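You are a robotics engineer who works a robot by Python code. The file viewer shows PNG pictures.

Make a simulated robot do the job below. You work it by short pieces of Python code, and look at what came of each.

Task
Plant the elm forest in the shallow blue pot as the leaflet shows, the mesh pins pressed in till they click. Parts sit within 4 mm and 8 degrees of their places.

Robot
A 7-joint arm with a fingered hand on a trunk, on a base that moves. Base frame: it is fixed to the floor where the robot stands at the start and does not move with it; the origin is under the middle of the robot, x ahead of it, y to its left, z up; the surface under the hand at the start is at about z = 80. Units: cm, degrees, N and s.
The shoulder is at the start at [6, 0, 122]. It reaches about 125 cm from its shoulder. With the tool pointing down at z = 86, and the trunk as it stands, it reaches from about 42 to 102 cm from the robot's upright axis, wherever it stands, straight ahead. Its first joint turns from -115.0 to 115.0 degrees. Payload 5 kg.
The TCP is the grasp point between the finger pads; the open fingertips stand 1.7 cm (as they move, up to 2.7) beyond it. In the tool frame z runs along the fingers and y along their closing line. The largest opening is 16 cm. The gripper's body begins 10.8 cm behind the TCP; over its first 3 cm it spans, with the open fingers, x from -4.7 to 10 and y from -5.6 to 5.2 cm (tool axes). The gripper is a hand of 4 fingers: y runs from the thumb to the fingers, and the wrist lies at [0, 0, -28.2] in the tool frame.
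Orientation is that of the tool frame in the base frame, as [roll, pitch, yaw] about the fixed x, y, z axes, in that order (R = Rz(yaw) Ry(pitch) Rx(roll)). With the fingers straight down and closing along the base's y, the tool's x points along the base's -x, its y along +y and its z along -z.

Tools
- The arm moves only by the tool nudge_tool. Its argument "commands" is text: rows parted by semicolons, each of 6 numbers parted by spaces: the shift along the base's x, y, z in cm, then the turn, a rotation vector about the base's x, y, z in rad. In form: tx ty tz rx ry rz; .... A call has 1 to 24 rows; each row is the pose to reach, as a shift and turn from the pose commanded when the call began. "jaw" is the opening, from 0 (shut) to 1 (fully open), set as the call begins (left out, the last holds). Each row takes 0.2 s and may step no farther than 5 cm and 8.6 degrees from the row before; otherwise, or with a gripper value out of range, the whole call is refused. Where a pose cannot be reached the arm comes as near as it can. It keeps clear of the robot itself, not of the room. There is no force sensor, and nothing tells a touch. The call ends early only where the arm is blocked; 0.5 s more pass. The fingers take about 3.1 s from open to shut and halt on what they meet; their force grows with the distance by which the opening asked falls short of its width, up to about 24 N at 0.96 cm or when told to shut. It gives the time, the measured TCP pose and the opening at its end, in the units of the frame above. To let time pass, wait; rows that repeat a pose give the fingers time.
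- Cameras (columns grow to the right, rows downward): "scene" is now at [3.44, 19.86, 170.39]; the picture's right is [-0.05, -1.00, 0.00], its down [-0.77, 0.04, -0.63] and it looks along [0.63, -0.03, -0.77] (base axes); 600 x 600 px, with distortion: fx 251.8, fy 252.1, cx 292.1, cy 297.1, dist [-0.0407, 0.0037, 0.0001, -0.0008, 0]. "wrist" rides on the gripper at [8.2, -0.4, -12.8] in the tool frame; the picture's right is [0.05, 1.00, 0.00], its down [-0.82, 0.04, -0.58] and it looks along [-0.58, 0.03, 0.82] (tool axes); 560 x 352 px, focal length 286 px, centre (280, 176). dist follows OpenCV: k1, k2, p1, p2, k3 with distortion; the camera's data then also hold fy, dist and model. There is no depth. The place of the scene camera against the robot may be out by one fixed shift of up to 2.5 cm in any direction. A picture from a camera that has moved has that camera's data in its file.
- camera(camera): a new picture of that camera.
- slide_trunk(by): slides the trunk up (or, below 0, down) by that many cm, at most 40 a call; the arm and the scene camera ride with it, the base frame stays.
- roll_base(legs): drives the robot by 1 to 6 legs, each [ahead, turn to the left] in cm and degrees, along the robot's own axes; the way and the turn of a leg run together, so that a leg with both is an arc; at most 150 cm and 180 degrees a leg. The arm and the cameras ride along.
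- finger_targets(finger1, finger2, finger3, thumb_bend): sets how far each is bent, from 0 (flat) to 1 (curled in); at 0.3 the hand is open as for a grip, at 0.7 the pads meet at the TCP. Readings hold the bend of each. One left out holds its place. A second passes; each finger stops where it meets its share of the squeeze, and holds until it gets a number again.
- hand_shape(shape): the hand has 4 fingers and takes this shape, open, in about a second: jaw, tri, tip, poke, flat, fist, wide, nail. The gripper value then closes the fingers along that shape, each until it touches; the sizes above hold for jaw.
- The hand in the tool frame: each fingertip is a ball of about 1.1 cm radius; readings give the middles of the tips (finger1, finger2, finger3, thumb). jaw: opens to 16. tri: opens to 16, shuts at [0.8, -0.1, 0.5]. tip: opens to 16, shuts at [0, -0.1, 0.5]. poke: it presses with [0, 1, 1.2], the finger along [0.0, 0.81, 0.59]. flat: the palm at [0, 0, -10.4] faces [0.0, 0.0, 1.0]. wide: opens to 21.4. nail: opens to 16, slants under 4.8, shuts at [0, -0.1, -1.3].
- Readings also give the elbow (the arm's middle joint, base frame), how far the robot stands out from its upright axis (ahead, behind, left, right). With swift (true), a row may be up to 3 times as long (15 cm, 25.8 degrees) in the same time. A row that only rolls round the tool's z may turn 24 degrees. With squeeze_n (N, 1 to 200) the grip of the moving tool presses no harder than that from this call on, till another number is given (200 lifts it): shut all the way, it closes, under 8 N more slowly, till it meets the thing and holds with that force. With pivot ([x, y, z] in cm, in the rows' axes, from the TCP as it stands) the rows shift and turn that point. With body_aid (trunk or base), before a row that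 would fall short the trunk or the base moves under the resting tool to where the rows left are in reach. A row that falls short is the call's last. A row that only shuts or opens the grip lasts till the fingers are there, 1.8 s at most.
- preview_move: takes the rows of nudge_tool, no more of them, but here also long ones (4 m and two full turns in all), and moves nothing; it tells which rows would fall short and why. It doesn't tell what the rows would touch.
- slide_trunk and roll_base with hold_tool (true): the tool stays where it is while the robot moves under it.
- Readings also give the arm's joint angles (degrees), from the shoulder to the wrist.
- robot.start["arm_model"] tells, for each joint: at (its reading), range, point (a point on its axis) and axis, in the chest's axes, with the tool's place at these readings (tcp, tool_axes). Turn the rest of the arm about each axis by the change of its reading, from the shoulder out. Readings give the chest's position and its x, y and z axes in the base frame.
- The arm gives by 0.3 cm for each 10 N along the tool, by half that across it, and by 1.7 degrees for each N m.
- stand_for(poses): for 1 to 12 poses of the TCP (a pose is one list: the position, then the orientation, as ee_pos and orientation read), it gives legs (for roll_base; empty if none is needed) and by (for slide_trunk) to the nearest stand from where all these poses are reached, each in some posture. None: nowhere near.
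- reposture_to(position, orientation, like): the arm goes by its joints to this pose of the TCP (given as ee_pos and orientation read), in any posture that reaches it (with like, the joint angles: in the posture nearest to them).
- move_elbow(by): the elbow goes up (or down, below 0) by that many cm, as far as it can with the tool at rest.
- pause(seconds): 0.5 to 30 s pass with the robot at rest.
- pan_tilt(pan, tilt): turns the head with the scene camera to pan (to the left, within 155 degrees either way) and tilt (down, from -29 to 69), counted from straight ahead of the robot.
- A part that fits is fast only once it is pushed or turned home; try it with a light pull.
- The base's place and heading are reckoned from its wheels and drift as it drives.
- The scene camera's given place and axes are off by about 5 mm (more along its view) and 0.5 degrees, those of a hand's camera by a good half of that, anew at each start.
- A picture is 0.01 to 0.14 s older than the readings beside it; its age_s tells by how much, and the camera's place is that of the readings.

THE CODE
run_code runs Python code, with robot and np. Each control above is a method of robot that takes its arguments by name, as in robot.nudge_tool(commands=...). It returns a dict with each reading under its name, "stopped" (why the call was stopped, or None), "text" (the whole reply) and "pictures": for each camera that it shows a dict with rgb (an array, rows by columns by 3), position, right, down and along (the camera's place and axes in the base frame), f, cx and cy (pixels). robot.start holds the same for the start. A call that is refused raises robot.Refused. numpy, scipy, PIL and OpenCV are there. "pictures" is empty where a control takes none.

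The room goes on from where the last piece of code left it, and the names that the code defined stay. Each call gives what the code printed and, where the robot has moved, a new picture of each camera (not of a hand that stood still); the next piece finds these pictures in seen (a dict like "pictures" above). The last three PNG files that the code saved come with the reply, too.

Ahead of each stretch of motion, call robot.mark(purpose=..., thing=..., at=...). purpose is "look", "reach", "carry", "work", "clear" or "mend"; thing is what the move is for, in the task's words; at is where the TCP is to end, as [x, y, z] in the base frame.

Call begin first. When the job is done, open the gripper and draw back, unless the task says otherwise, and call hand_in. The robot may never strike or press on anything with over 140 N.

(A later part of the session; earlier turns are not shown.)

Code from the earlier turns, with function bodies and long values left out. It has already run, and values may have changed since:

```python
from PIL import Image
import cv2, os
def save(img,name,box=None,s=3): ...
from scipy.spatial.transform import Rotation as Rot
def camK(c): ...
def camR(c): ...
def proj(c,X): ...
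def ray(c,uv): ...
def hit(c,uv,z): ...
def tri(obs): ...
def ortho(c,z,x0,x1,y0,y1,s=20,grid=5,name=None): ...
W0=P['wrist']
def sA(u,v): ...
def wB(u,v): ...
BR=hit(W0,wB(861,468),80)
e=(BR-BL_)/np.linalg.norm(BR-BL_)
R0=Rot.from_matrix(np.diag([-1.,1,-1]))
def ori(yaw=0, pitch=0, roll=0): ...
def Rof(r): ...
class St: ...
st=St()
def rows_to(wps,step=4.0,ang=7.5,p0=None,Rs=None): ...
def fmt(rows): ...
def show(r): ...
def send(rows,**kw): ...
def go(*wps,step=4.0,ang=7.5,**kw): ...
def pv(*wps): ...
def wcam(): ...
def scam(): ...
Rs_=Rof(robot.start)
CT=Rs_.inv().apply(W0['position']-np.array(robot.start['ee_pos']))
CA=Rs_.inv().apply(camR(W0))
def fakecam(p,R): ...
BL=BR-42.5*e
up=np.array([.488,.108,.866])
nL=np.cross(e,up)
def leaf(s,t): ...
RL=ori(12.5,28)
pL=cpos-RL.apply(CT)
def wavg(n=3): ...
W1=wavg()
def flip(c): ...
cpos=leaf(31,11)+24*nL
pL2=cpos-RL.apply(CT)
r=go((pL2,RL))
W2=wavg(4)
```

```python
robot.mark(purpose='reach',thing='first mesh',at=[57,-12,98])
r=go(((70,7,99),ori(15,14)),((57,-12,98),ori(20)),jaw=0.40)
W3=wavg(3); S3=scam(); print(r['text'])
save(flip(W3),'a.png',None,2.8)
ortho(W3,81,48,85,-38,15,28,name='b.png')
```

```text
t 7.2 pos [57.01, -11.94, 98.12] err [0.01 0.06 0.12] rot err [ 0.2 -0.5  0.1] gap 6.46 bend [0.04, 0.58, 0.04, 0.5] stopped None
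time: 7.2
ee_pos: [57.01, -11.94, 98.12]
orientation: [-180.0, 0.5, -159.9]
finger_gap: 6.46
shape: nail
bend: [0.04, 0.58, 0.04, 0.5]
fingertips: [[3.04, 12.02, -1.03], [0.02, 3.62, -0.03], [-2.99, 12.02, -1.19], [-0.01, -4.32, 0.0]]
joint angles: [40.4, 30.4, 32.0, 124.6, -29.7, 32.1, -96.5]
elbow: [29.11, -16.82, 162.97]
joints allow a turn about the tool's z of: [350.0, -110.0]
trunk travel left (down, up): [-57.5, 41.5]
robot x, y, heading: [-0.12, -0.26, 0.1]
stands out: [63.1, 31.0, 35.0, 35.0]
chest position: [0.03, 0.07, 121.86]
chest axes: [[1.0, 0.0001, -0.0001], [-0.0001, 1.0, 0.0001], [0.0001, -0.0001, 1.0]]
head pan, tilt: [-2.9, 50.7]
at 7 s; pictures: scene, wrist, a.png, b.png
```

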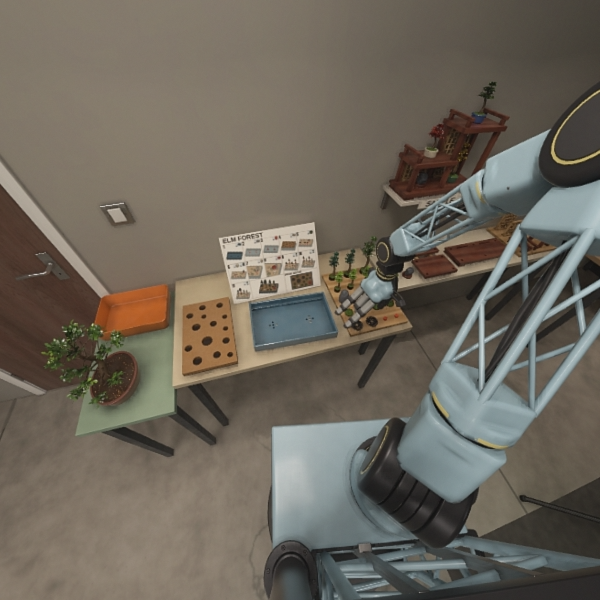

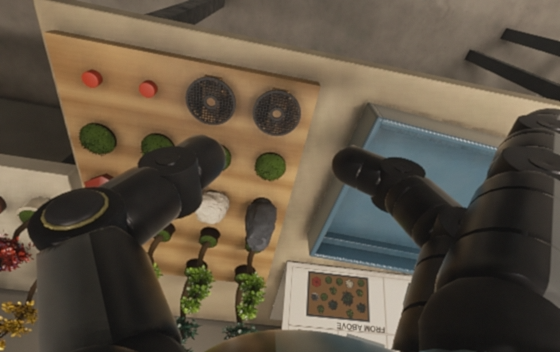

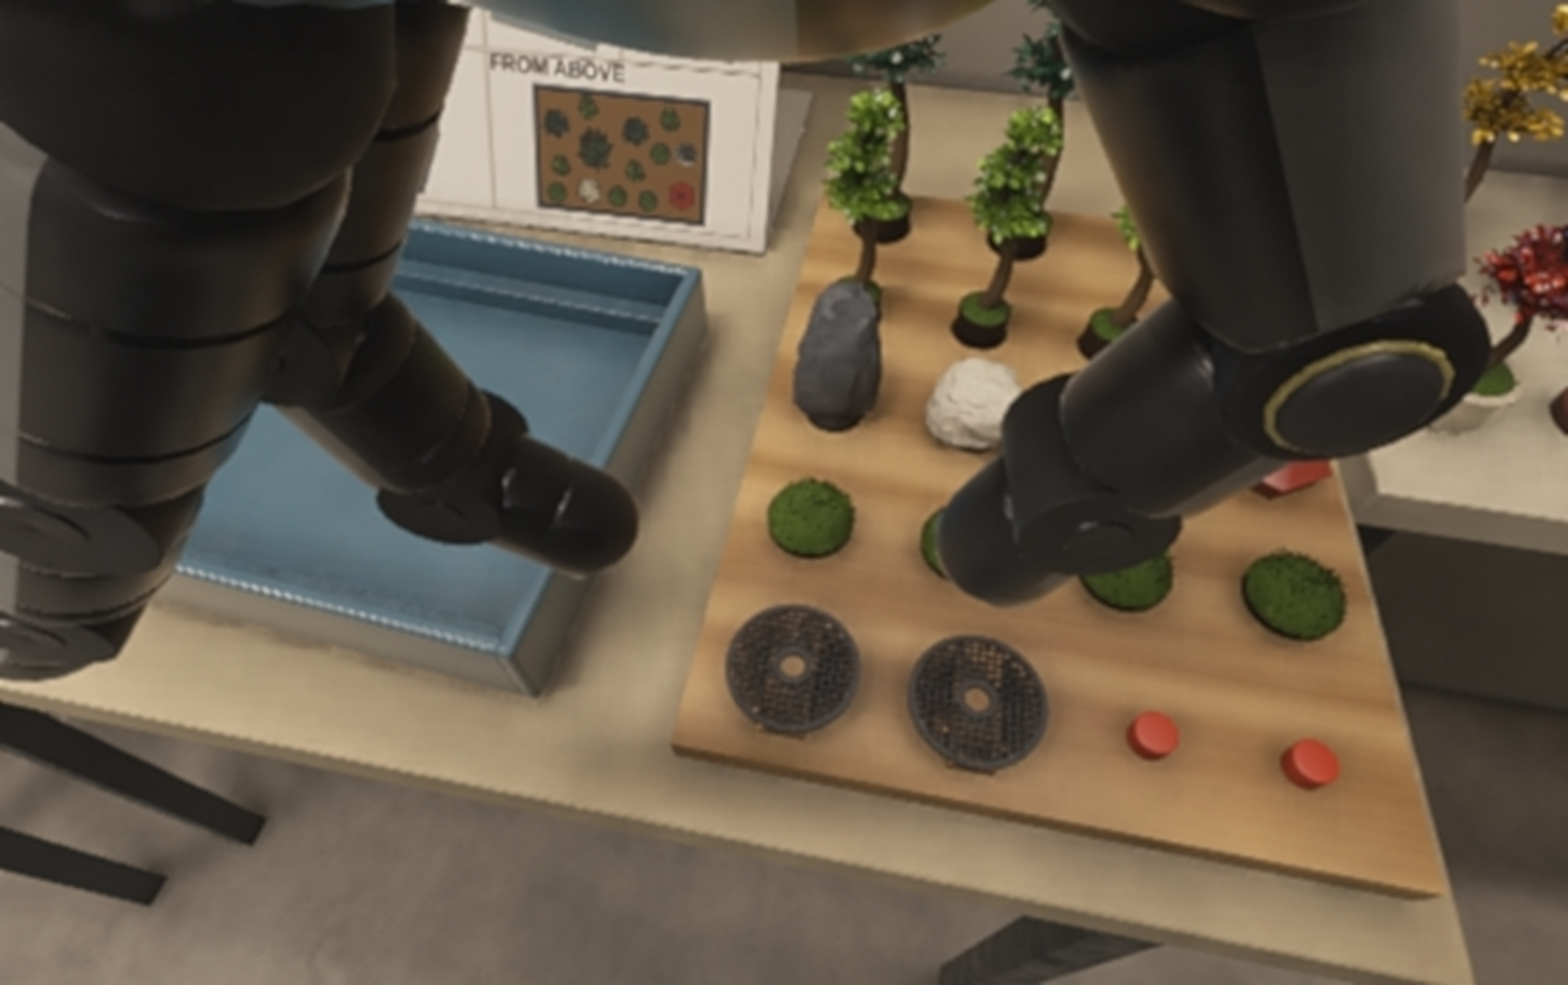

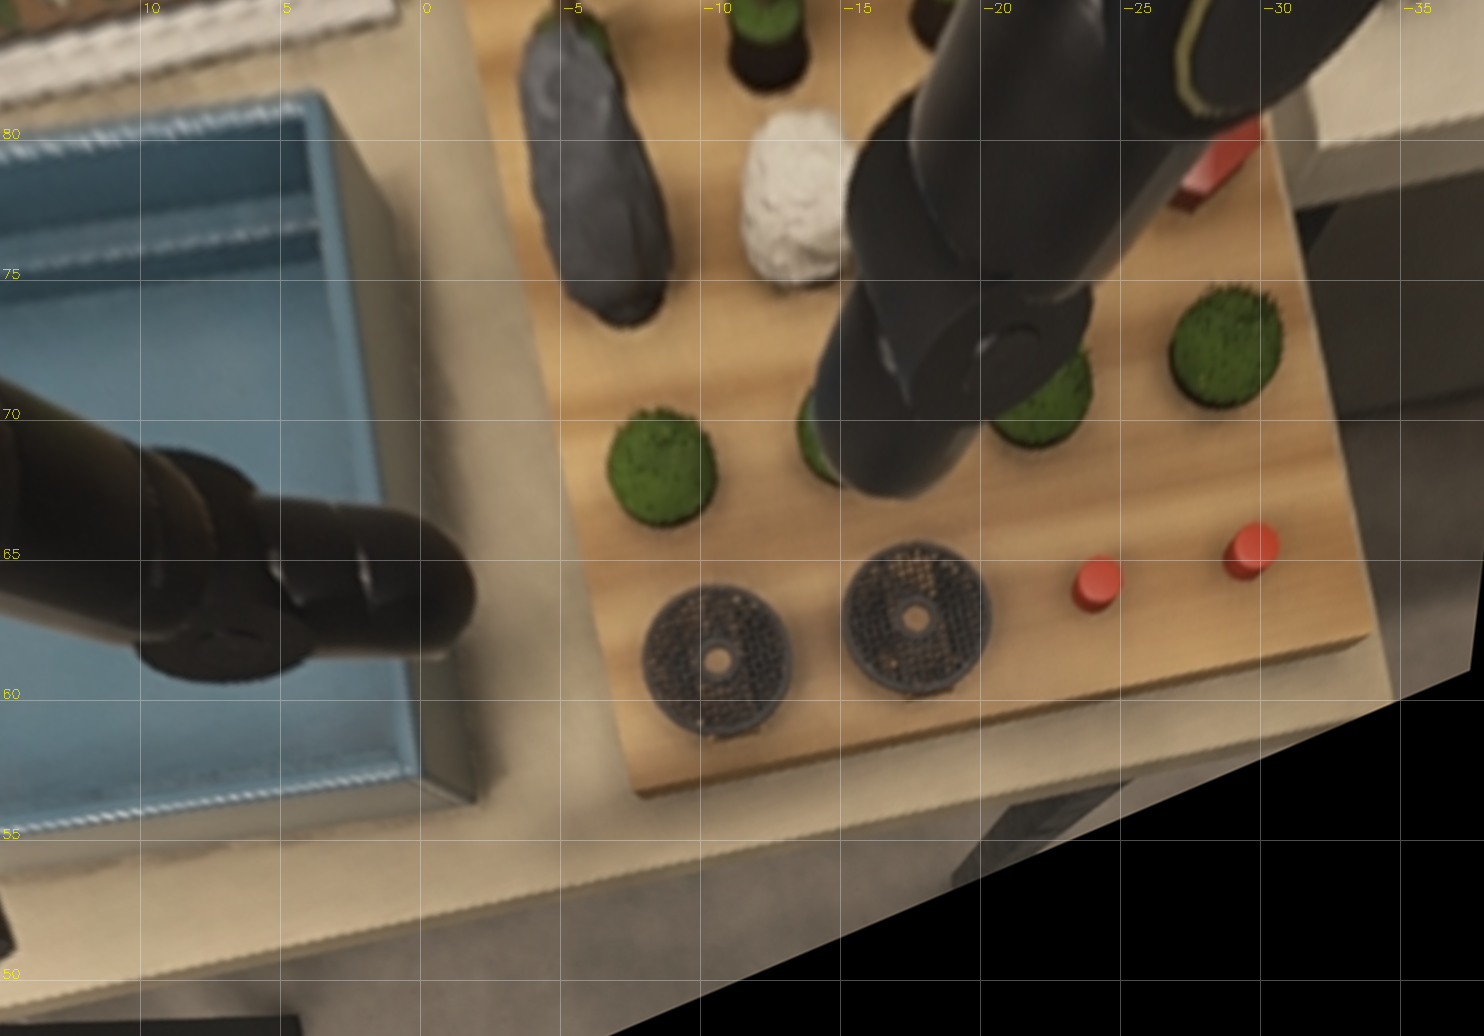

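```python
def crop(c,center,half=25,s=12,fl=False,marks=None):
    u,v=center; u0=int(round(u-half)); v0=int(round(v-half))
    M=np.array([[s,0,-(u0-.5)*s-.5],[0,s,-(v0-.5)*s-.5]],float)
    im=cv2.warpAffine(c['rgb'],M,(2*half*s,2*half*s),flags=cv2.INTER_CUBIC)
    stp=5 if half<=20 else 10
    for k in range(u0,u0+2*half):
        if k%stp==0: x=int((k-u0+.5)*s);cv2.line(im,(x,0),(x,8),(255,255,0),1);cv2.putText(im,str(k),(x-12,20),0,.4,(255,255,0),1)
    for k in range(v0,v0+2*half):
        if k%stp==0: y=int((k-v0+.5)*s);cv2.line(im,(0,y),(8,y),(255,255,0),1);cv2.putText(im,str(k),(10,y+4),0,.4,(255,255,0),1)
    if marks is not None:
        for m in np.reshape(marks,(-1,2)):
            cv2.circle(im,(int((m[0]-u0+.5)*s),int((m[1]-v0+.5)*s)),2,(0,255,255),-1)
    return im
def tile(ims,name,n=3):
    h=max(i.shape[0] for i in ims);w=max(i.shape[1] for i in ims)
    out=np.zeros((h*((len(ims)+n-1)//n),w*min(n,len(ims)),3),np.uint8)
    for k,i in enumerate(ims): out[(k//n)*h:(k//n)*h+i.shape[0],(k%n)*w:(k%n)*w+i.shape[1]]=i
    Image.fromarray(out).save(name)
def wA(u,v,s=2.8): return (559.5-u/s,351.5-v/s)
for n,a,b in [('mesh1',(792,665),(1129,857)),('mesh2',(976,700),(1255,832)),('pin1',(1154,733),(1366,811)),('potBR',(702,268),(877,534)),('moss1',(811,516),(1062,720)),('leafBR',(766,252),(861,469)),('boardBL',(826,197),(879,397)),('ledgeBR',(658,322),(862,577))]:
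    print(n,tri([(W3,wA(*a)),(W0,wB(*b))]))
for n,a in [('pot FR bottom',(537,697)),('board FL bottom',(677,757))]: print(n,hit(W3,wA(*a),80))
tile([crop(W3,wA(792,680),32,10),crop(W3,wA(1154,733),32,10),crop(W3,wA(811,516),32,10),crop(W3,wA(600,530),32,10),crop(W3,wA(990,550),32,10),crop(W3,wA(510,660),32,10)],'a.png')
print(robot.camera(camera='wrist')['text'])
```

```text
mesh1 (array([ 60.97527481, -10.77895354,  82.23601344]), [array([-0.2,  0.3]), array([ 0. , -0.2])])
mesh2 (array([ 62.45071883, -17.62843178,  82.1461134 ]), [array([-0.5,  0.6]), array([ 0.2, -0.5])])
pin1 (array([ 63.81501697, -23.94875509,  82.00705115]), [array([-0.4,  0.4]), array([ 0.2, -0.3])])
potBR (array([77.83550879,  1.24562835, 84.66499214]), [array([ 0.2, -0.2]), array([-0.2,  0.3])])
moss1 (array([67.74784655, -8.86600881, 82.06118371]), [array([-0.3,  0.3]), array([ 0.1, -0.3])])
leafBR (array([85.67280813,  1.18034451, 80.17674611]), [array([-0.1,  0.2]), array([ 0.1, -0.2])])
boardBL (array([91.990733  , -0.37276137, 80.58725125]), [array([-0.9,  1. ]), array([ 0.6, -1. ])])
ledgeBR (array([75.19424441,  2.26096006, 83.26407602]), [array([-1.5,  1.7]), array([ 0.8, -1.8])])
pot FR bottom [56.58370029 -1.5265212  80.        ]
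board FL bottom [56.64757547 -7.79917539 80.        ]
taken
at 7 s; pictures: a.png
```

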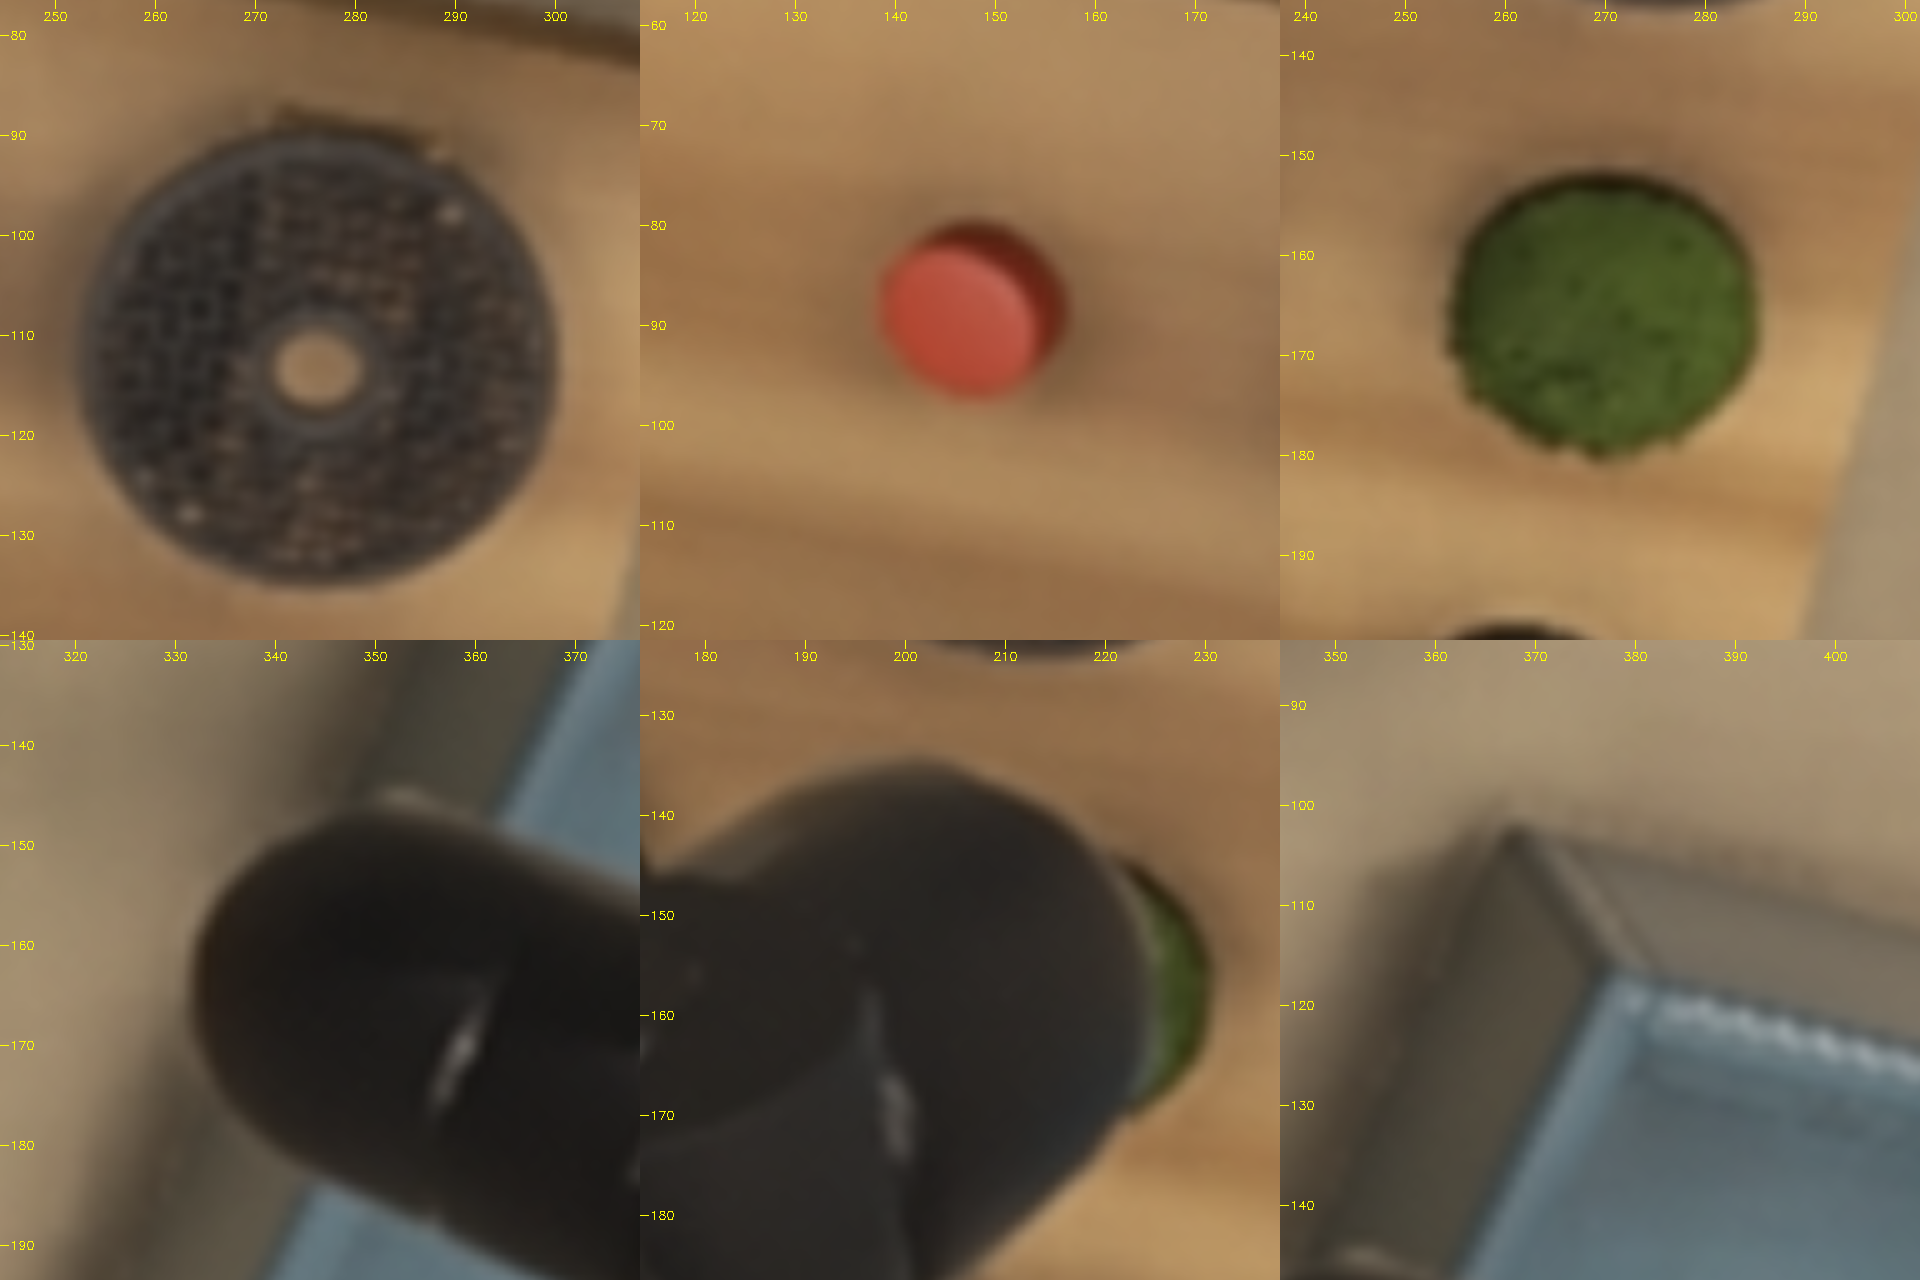

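```python
from scipy.ndimage import map_coordinates, gaussian_filter1d
from scipy.optimize import least_squares
def samp(c,X,ch=None):
    uv=proj(c,X); im=c['rgb'].astype(float)
    return np.stack([map_coordinates(im[...,k],[uv[...,1],uv[...,0]],order=3,mode='nearest') for k in range(3)],-1)
def circ(c,ctr,r,rng=.3,angs=None,fixr=False,w=None,it=2,ret=False):
    # fit a level circle at height ctr[2] to the strongest edges; w = colour weights (signed: outward change)
    ctr=np.array(ctr,float); A=np.radians(np.arange(0,360,6) if angs is None else angs)
    for _ in range(it):
        rs=r+np.linspace(-rng,rng,41); D=np.c_[np.cos(A),np.sin(A),0*A]
        X=ctr+D[:,None,:]*rs[None,:,None]; I=samp(c,X)
        G=gaussian_filter1d(I,1.5,axis=1,order=1,mode='nearest')
        g=np.linalg.norm(G,axis=2) if w is None else G@np.array(w,float)
        k=g[:,2:-2].argmax(1)+2; E=X[np.arange(len(A)),k]; gm=g[np.arange(len(A)),k]
        ok=gm>.3*np.median(gm); E=E[ok]
        f=lambda p:np.hypot(E[:,0]-p[0],E[:,1]-p[1])-(r if fixr else p[2])
        s=least_squares(f,[ctr[0],ctr[1],r],loss='soft_l1',f_scale=.03)
        ctr[:2]=s.x[:2]
        if not fixr: r=s.x[2]
    out=(ctr,r,np.median(np.abs(s.fun)))
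    return out+(proj(c,E),) if ret else out
for c in (W0,W3):
    print(circ(c,[61,-10.8,82.2],2.55),circ(c,[61,-10.8,82.2],.45,.2))
    print(circ(c,[62.45,-17.6,82.2],2.55),circ(c,[62.45,-17.6,82.2],.45,.2))
robot.mark(purpose='reach',thing='first mesh',at=[61,-10.8,83.7])
r=robot.hand_shape(shape='tip'); print(r['finger_gap'],r['fingertips'])
r=go(((61,-10.8,89),ori(50)),jaw=0.42)
print(r['fingertips'])
W4=wavg(2); save(flip(W4),'a.png',None,2.8)
```

```text
(array([ 61.03992749, -10.8231522 ,  82.2       ]), np.float64(2.5971912704814324), np.float64(0.013782427224578342)) (array([ 61.03833772, -10.83442222,  82.2       ]), np.float64(0.4330514696200123), np.float64(0.009908770512096043))
(array([ 62.4878078 , -17.62887463,  82.2       ]), np.float64(2.612380101542097), np.float64(0.01690870680515255)) (array([ 62.48737932, -17.66402378,  82.2       ]), np.float64(0.41256582382865936), np.float64(0.01032174815965381))
(array([ 60.90451812, -10.82462841,  82.2       ]), np.float64(2.6051647998205323), np.float64(0.01767564539132027)) (array([ 60.90387246, -10.82506049,  82.2       ]), np.float64(0.4212895627283009), np.float64(0.014027008742610814))
(array([ 62.34911917, -17.6320464 ,  82.2       ]), np.float64(2.6101578705305886), np.float64(0.022262393582194617)) (array([ 62.35868043, -17.63279604,  82.2       ]), np.float64(0.42288255343200093), np.float64(0.009111823235673028))
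15.96 [[2.99, 12.19, -1.27], [-0.01, 9.01, 0.7], [-3.0, 12.21, -1.23], [-0.05, -9.24, 0.47]]
t 9.4 pos [60.96, -10.87, 89.03] err [-0.04 -0.07  0.03] rot err [0.1 0.  0.3] gap 10.38 bend [0.03, 0.47, 0.03, 0.42] stopped None
[[2.95, 12.1, -1.22], [-0.01, 5.71, 0.61], [-2.97, 12.15, -1.2], [-0.08, -6.72, 0.4]]
at 10 s; pictures: scene, wrist, a.png
```

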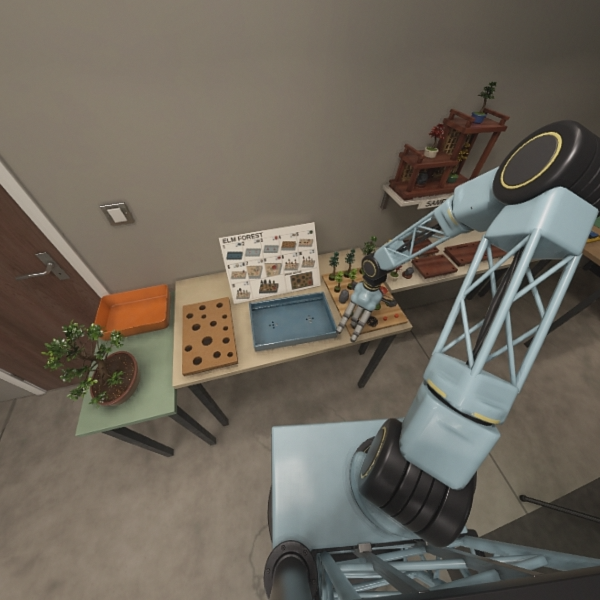

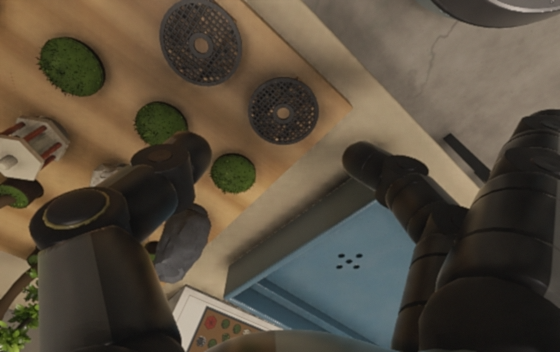

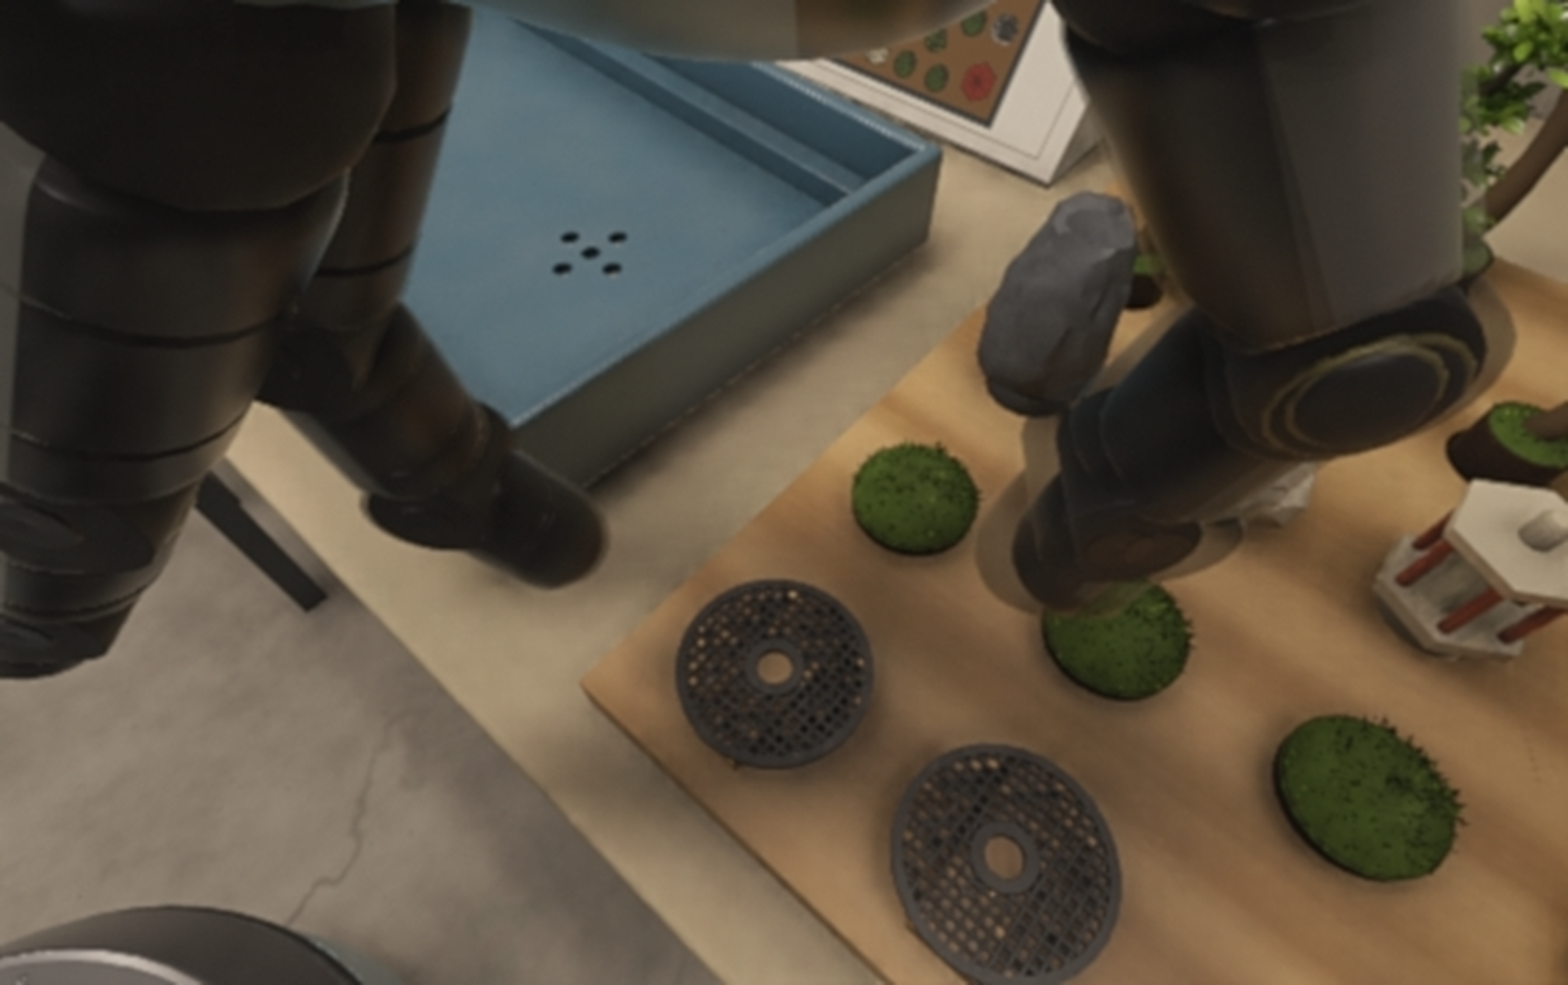

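```python
W4=wavg(2)
rr=robot.camera(camera='wrist'); print(rr.keys())
tile([crop(W4,wA(590,253),20,14),crop(W4,wA(583,684),20,14),crop(W4,wA(935,150),20,14),crop(W3,wA(675,748),20,14),crop(W3,wA(700,270),20,14),crop(W0,wB(876,534),20,14),crop(W0,wB(753,741),20,14),crop(W0,wB(469,769),20,14),crop(W4,wA(1048,184),20,14)],'a.png')
print(circ(W4,[61,-10.8,82.2],2.6),circ(W4,[61,-10.8,82.2],.45,.2))
print(circ(W4,[62.45,-17.6,82.2],2.6),circ(W4,[62.45,-17.6,82.2],.45,.2))
```

```text
dict_keys(['stopped', 'text', 'taken', 'pictures'])
(array([ 60.94645986, -10.75821321,  82.2       ]), np.float64(2.6210787335824217), np.float64(0.017434973888297733)) (array([ 60.94033046, -10.76980241,  82.2       ]), np.float64(0.43109026123068683), np.float64(0.009219509108522761))
(array([ 62.41275312, -17.59926902,  82.2       ]), np.float64(2.605322782384678), np.float64(0.017404752589758488)) (array([ 62.40198626, -17.59576625,  82.2       ]), np.float64(0.4266176356758843), np.float64(0.010331800906542399))
at 10 s; pictures: a.png
```

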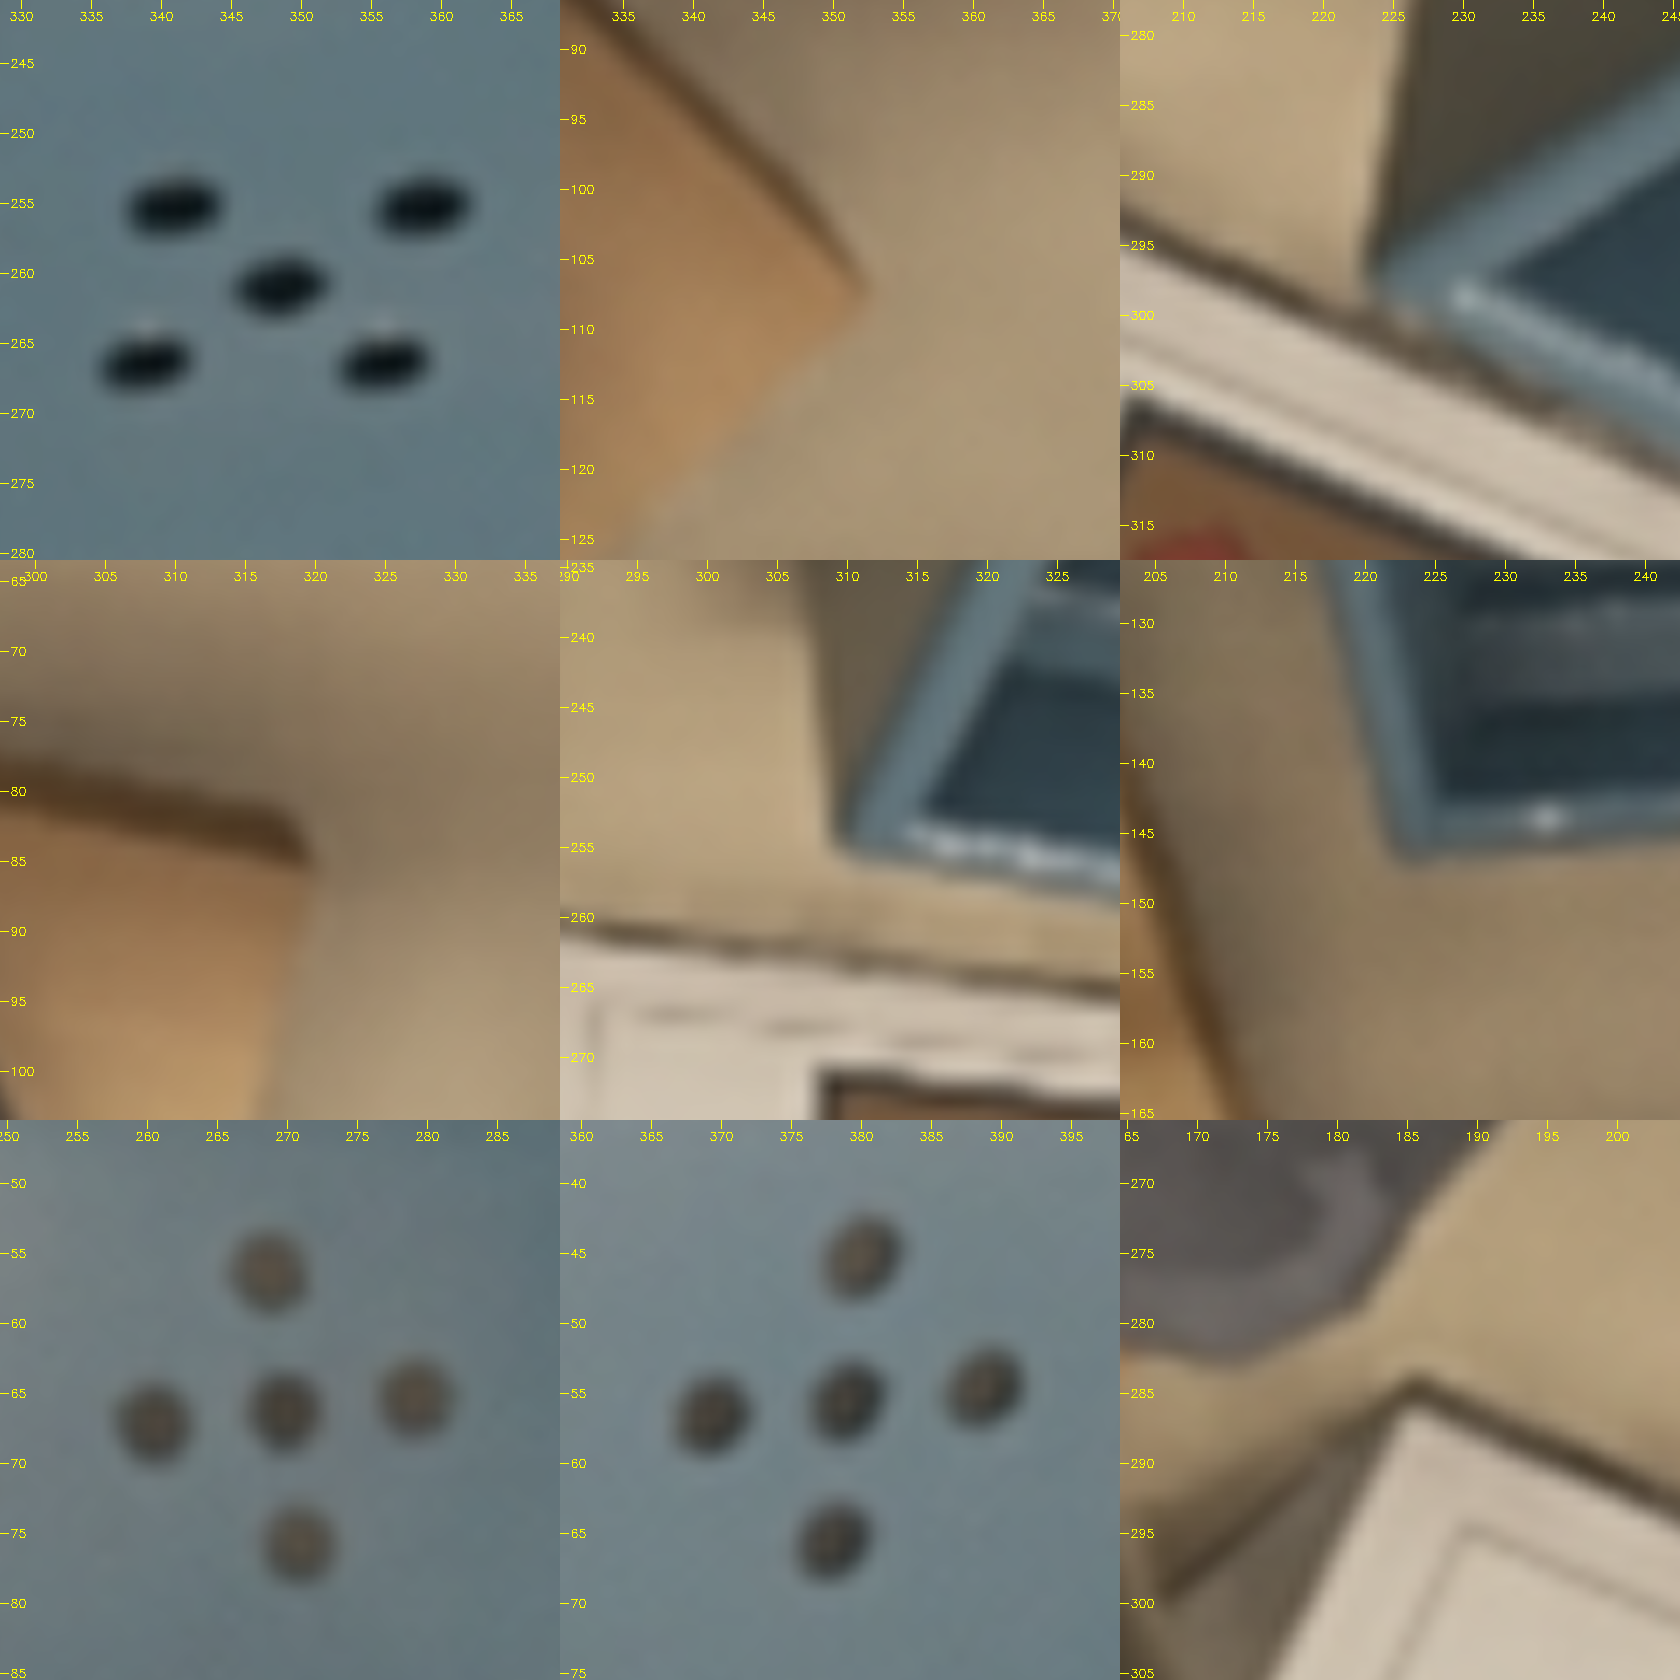

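```python
CAMS={'W0':W0,'W3':W3,'W4':W4}; OBS=[]
def ob(k,n,uv,s=.4):
    global OBS
    OBS=[o for o in OBS if not(o[0]==k and o[1]==n)]; OBS.append((k,n,np.array(uv,float),s))
def obc(k,n,ctr,r,rng=.3,**kw):
    c=CAMS[k]; q=circ(c,ctr,r,rng,**kw); ob(k,n,proj(c,q[0]),.3); return q
for k in CAMS:
    obc(k,'mesh1',[61,-10.8,82.2],.43,.2); obc(k,'mesh2',[62.4,-17.6,82.2],.43,.2)
ob('W0','dR',(269.8,66.3));ob('W4','dR',(348.5,261.1));ob('W0','dL',(379.1,55.7))
ob('W0','dRf',(268.7,56.4));ob('W4','dRf',(358.7,255.3));ob('W0','dRb',(270.8,75.8));ob('W4','dRb',(339,266.5))
ob('W0','dRl',(279.2,65.5));ob('W4','dRl',(355.9,266.5));ob('W0','dRr',(260.4,67.2));ob('W4','dRr',(341,255.3))
ob('W3','boardFL',(320,85.6),.7);ob('W4','boardFL',(352.8,107.7),.7)
ob('W0','potBRin',(225.3,142.7),.7);ob('W3','potBRin',(315,252.8),.7);ob('W4','potBRin',(231,297.5),1)
ob('W4','leafBR',(185.7,285.6),.7);ob('W3','leafBR',wA(766,251),1);ob('W0','leafBR',wB(861,468),1)
HE=np.zeros(6); PN={}; PT={}
def corr(c,he=None,pn=None):
    he=HE if he is None else he
    A=camR(c); d=dict(c); x=he if pn is None else he+pn
    d['position']=c['position']+x[:3]@A
    B=Rot.from_rotvec(x[3:]).as_matrix().T@A
    d['right'],d['down'],d['along']=B; return d
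def BA(verbose=True,fix={}):
    global HE,PN,PT
    ks=sorted({o[0] for o in OBS}); ns=sorted({o[1] for o in OBS if sum(p[1]==o[1] for p in OBS)>1})
    O=[o for o in OBS if o[1] in ns]
    X0=[tri([(CAMS[o[0]],o[2]) for o in O if o[1]==n])[0] for n in ns]
    x0=np.r_[HE,np.zeros(6*len(ks)),np.ravel(X0)]
    sh=np.r_[[.3]*3,[np.radians(.3)]*3]; sp=np.r_[[.04]*3,[np.radians(.08)]*3]
    idx={k:[i for i,o in enumerate(O) if o[0]==k] for k in ks}
    def f(x):
        he=x[:6];pn=x[6:6+6*len(ks)].reshape(-1,6);X=x[6+6*len(ks):].reshape(-1,3);r=[]
        for j,k in enumerate(ks):
            if not idx[k]: continue
            c=corr(CAMS[k],he,pn[j]); uv=proj(c,X[[ns.index(O[i][1]) for i in idx[k]]])
            r.append(((uv-np.array([O[i][2] for i in idx[k]]))/np.array([O[i][3] for i in idx[k]])[:,None]).ravel())
        return np.r_[np.concatenate(r),he/sh,(pn/sp).ravel()]
    s=least_squares(f,x0,loss='soft_l1',f_scale=2); x=s.x; C=np.linalg.pinv(s.jac.T@s.jac); sd=np.sqrt(np.diag(C))
    HE=x[:6];PN={k:x[6+6*j:12+6*j] for j,k in enumerate(ks)};PT={n:x[6+6*len(ks)+3*j:][:3] for j,n in enumerate(ns)}
    print('HE',np.round(HE[:3],2),np.round(np.degrees(HE[3:]),2),'sd',np.round(sd[:3],2),np.round(np.degrees(sd[3:6]),2),'rms',np.sqrt(np.mean(s.fun**2)).round(2))
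    if verbose:
        for j,n in enumerate(ns):
            if verbose is True or any(n.startswith(v) for v in verbose): print(n,np.round(PT[n],2),np.round(sd[6+6*len(ks)+3*j:][:3],2))
    for o in O:
        e_=proj(corr(CAMS[o[0]],HE,PN[o[0]]),PT[o[1]])-o[2]
        if np.abs(e_).max()>2.5*o[3]: print('  outlier',o[0],o[1],np.round(e_,1))
def C_(k): return corr(CAMS[k],HE,PN.get(k))
np.set_printoptions(suppress=True,precision=3,linewidth=160)
BA()
print(hit(C_('W3'),(318,81.3),80),hit(C_('W3'),(368,102),80))
```

```text
HE [ 0.07 -0.06 -0.03] [ 0.05 -0.08  0.12] sd [0.18 0.23 0.27] [0.25 0.25 0.23] rms 0.25
boardFL [56.59 -7.67 81.34] [0.16 0.19 0.45]
dR [65.88  8.49 80.97] [0.16 0.18 0.35]
dRb [67.25  8.68 80.97] [0.16 0.18 0.35]
dRf [64.49  8.3  80.96] [0.16 0.18 0.35]
dRl [65.69  9.88 80.96] [0.16 0.19 0.35]
dRr [66.07  7.11 80.96] [0.16 0.18 0.35]
leafBR [85.47  1.23 80.17] [0.29 0.22 0.42]
mesh1 [ 60.86 -10.8   82.13] [0.14 0.15 0.36]
mesh2 [ 62.31 -17.64  82.13] [0.15 0.14 0.41]
potBRin [77.08  1.79 84.57] [0.18 0.18 0.37]
[56.587 -7.745 80.   ] [56.465 -1.516 80.   ]
at 10 s; pictures: none, as the robot has not moved
```

```python
def toolof(c):
    # TCP pose that belongs to a raw wrist picture
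    R=Rot.from_matrix(camR(c).T@np.linalg.inv(CAn.T)); return c['position']-R.apply(CTn),R
# nominal mount, averaged over pictures with readings
prs=[(W0,robot.start),(W1,st.log[0][2]),(W2,st.log[1][2]),(W3,st.log[2][2]),(W4,st.log[3][2])]
for c,r in prs: print(Rof(r).inv().apply(c['position']-np.array(r['ee_pos'])),Rof(r).inv().apply(c['along']))
CTn=np.mean([Rof(r).inv().apply(c['position']-np.array(r['ee_pos'])) for c,r in prs[:3]],0)
CAn=Rot.from_matrix(np.mean([Rof(r).inv().apply(camR(c)) for c,r in prs[:3]],0)).as_matrix()
def toolcam(c,he=None):
    d=dict(c); d['position']=CTn.copy(); d['right'],d['down'],d['along']=CAn; return corr(d,he)
def ballrim(c,X,r,n=36):
    d=np.array(X)-c['position'];L=np.linalg.norm(d);d/=L;a=np.cross(d,[0,1,0.3]);a/=np.linalg.norm(a);b=np.cross(d,a)
    A=np.linspace(0,2*np.pi,n,endpoint=False);rr=r/np.sqrt(1-(r/L)**2)
    return proj(c,np.array(X)+rr*(np.cos(A)[:,None]*a+np.sin(A)[:,None]*b))
ims=[]
for c,pts in [(W4,[((0,4.46,.6),1.1),((0,-4.66,.4),1.3)]),(W1,[((0,9.03,.65),1.1),((0,-9.25,.41),1.3)]),(W0,[((3,9.03,.65),1.1),((0,-9.25,.41),1.3)])]:
    t=toolcam(c,np.zeros(6))
    for X,r_ in pts: ims.append(crop(t,proj(t,X),36,8,marks=ballrim(t,X,r_)))
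tile(ims,'a.png')
```

```text
[  8.169  -0.404 -12.71 ] [-0.576  0.028  0.817]
[  8.166  -0.394 -12.848] [-0.577  0.026  0.816]
[  8.214  -0.263 -12.93 ] [-0.575  0.028  0.818]
[  8.255  -0.516 -12.833] [-0.576  0.029  0.817]
[  8.262  -0.487 -12.955] [-0.577  0.026  0.816]
at 10 s; pictures: a.png
```

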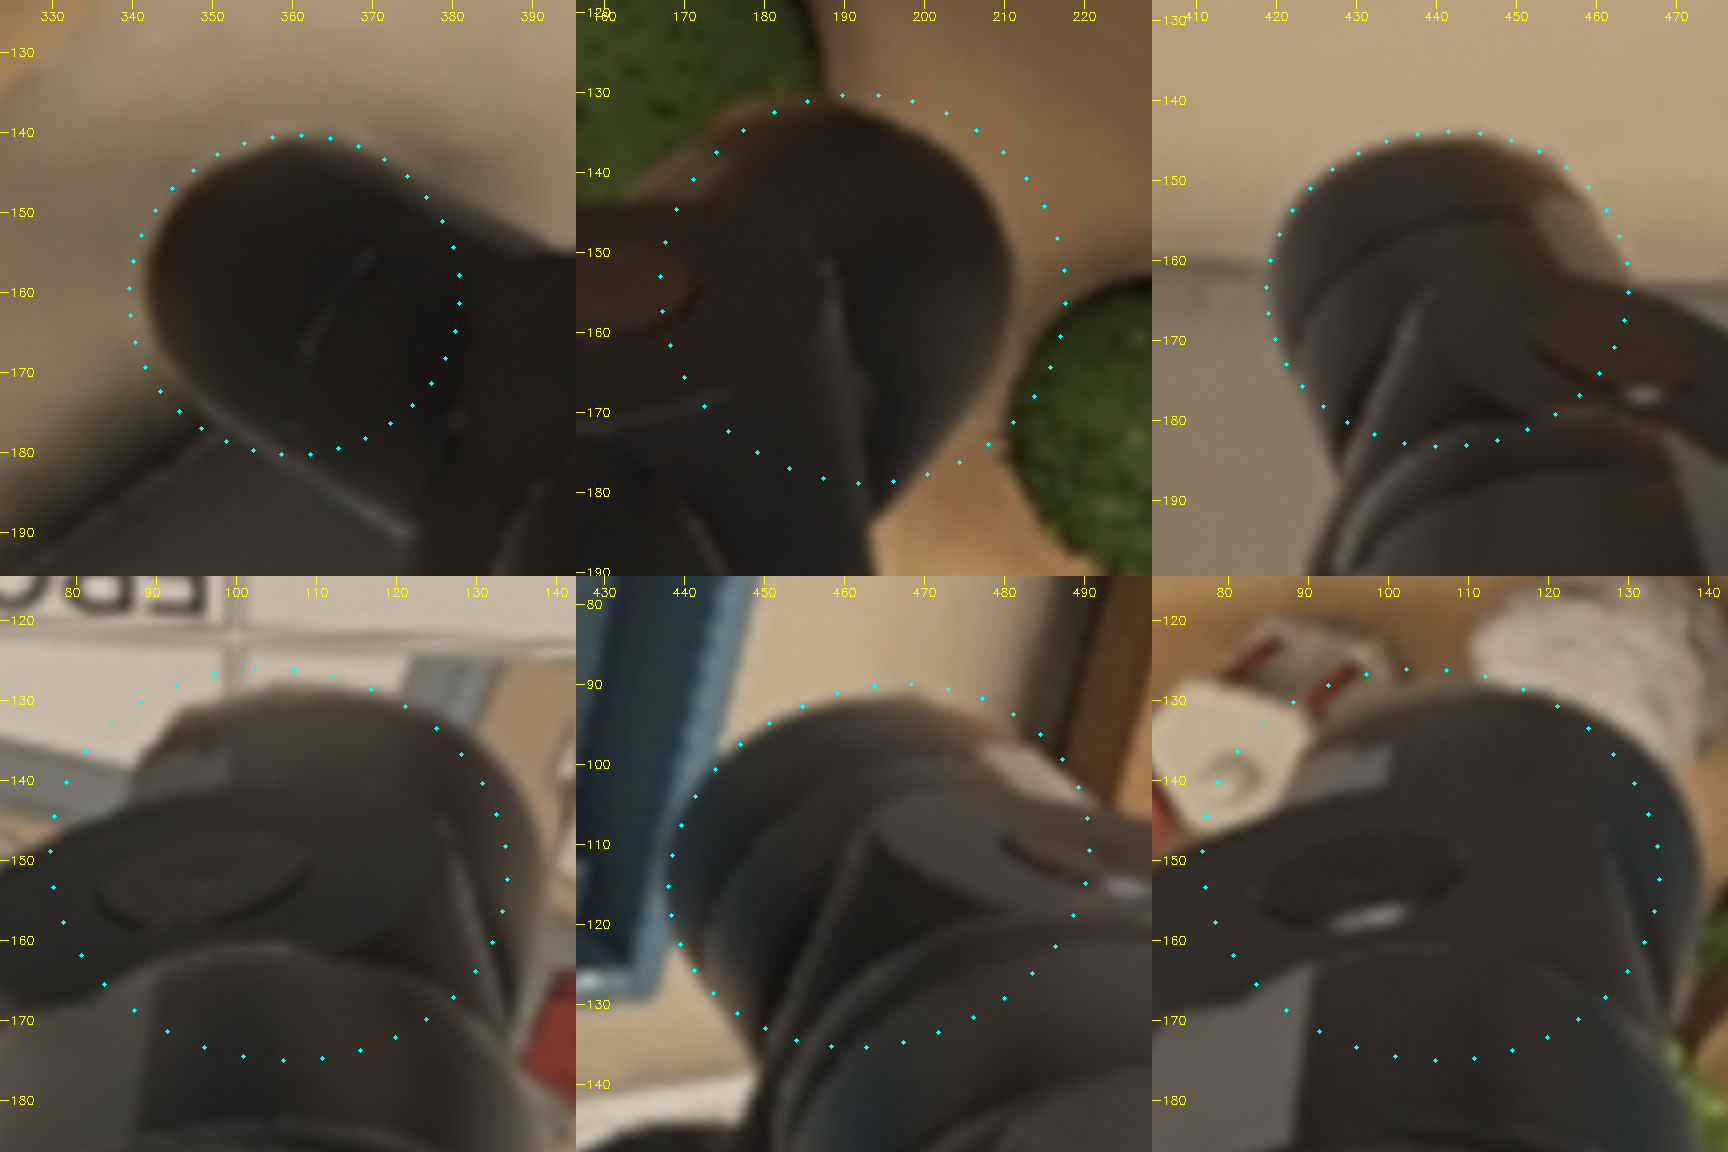

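```python
CTn=np.mean([Rof(r).inv().apply(c['position']-np.array(r['ee_pos'])) for c,r in prs],0)
def tp(c):
    p,R=toolof(c); print('tool by picture',p,'err',p-st.p,np.degrees((R*st.R.inv()).as_rotvec()).round(2))
tp(W4)
r=go(((60.9,-10.8,84.5),None,2.5),((60.9,-10.8,82.95),None,.8))
print(r['fingertips'])
W5=wavg(2); tp(W5)
print(circ(W5,[61,-10.8,82.15],2.6),circ(W5,[61,-10.8,82.15],.45,.2))
save(flip(W5),'a.png',(130,60,430,290),5)
```

```text
tool by picture [ 61.018 -10.952  89.144] err [ 0.018 -0.152  0.144] [ 0.2  -0.07  0.18]
t 11.1 pos [61.04, -10.87, 83.37] err [ 0.14 -0.07  0.42] rot err [ 0.2 -0.1  0.2] gap 6.77 bend [0.01, 0.54, 0.01, 0.53] stopped None
[[2.95, 12.47, -1.48], [-0.05, 4.43, 0.55], [-3.0, 12.51, -1.51], [-0.04, -4.66, 0.38]]
tool by picture [ 60.935 -10.802  83.264] err [ 0.035 -0.002  0.314] [ 0.22 -0.05  0.26]
(array([ 60.86 , -10.744,  82.15 ]), np.float64(2.610069399872606), np.float64(0.018592867668310475)) (array([ 60.847, -10.762,  82.15 ]), np.float64(0.4075671977467478), np.float64(0.008752035187385404))
at 11 s; pictures: scene, wrist, a.png
```

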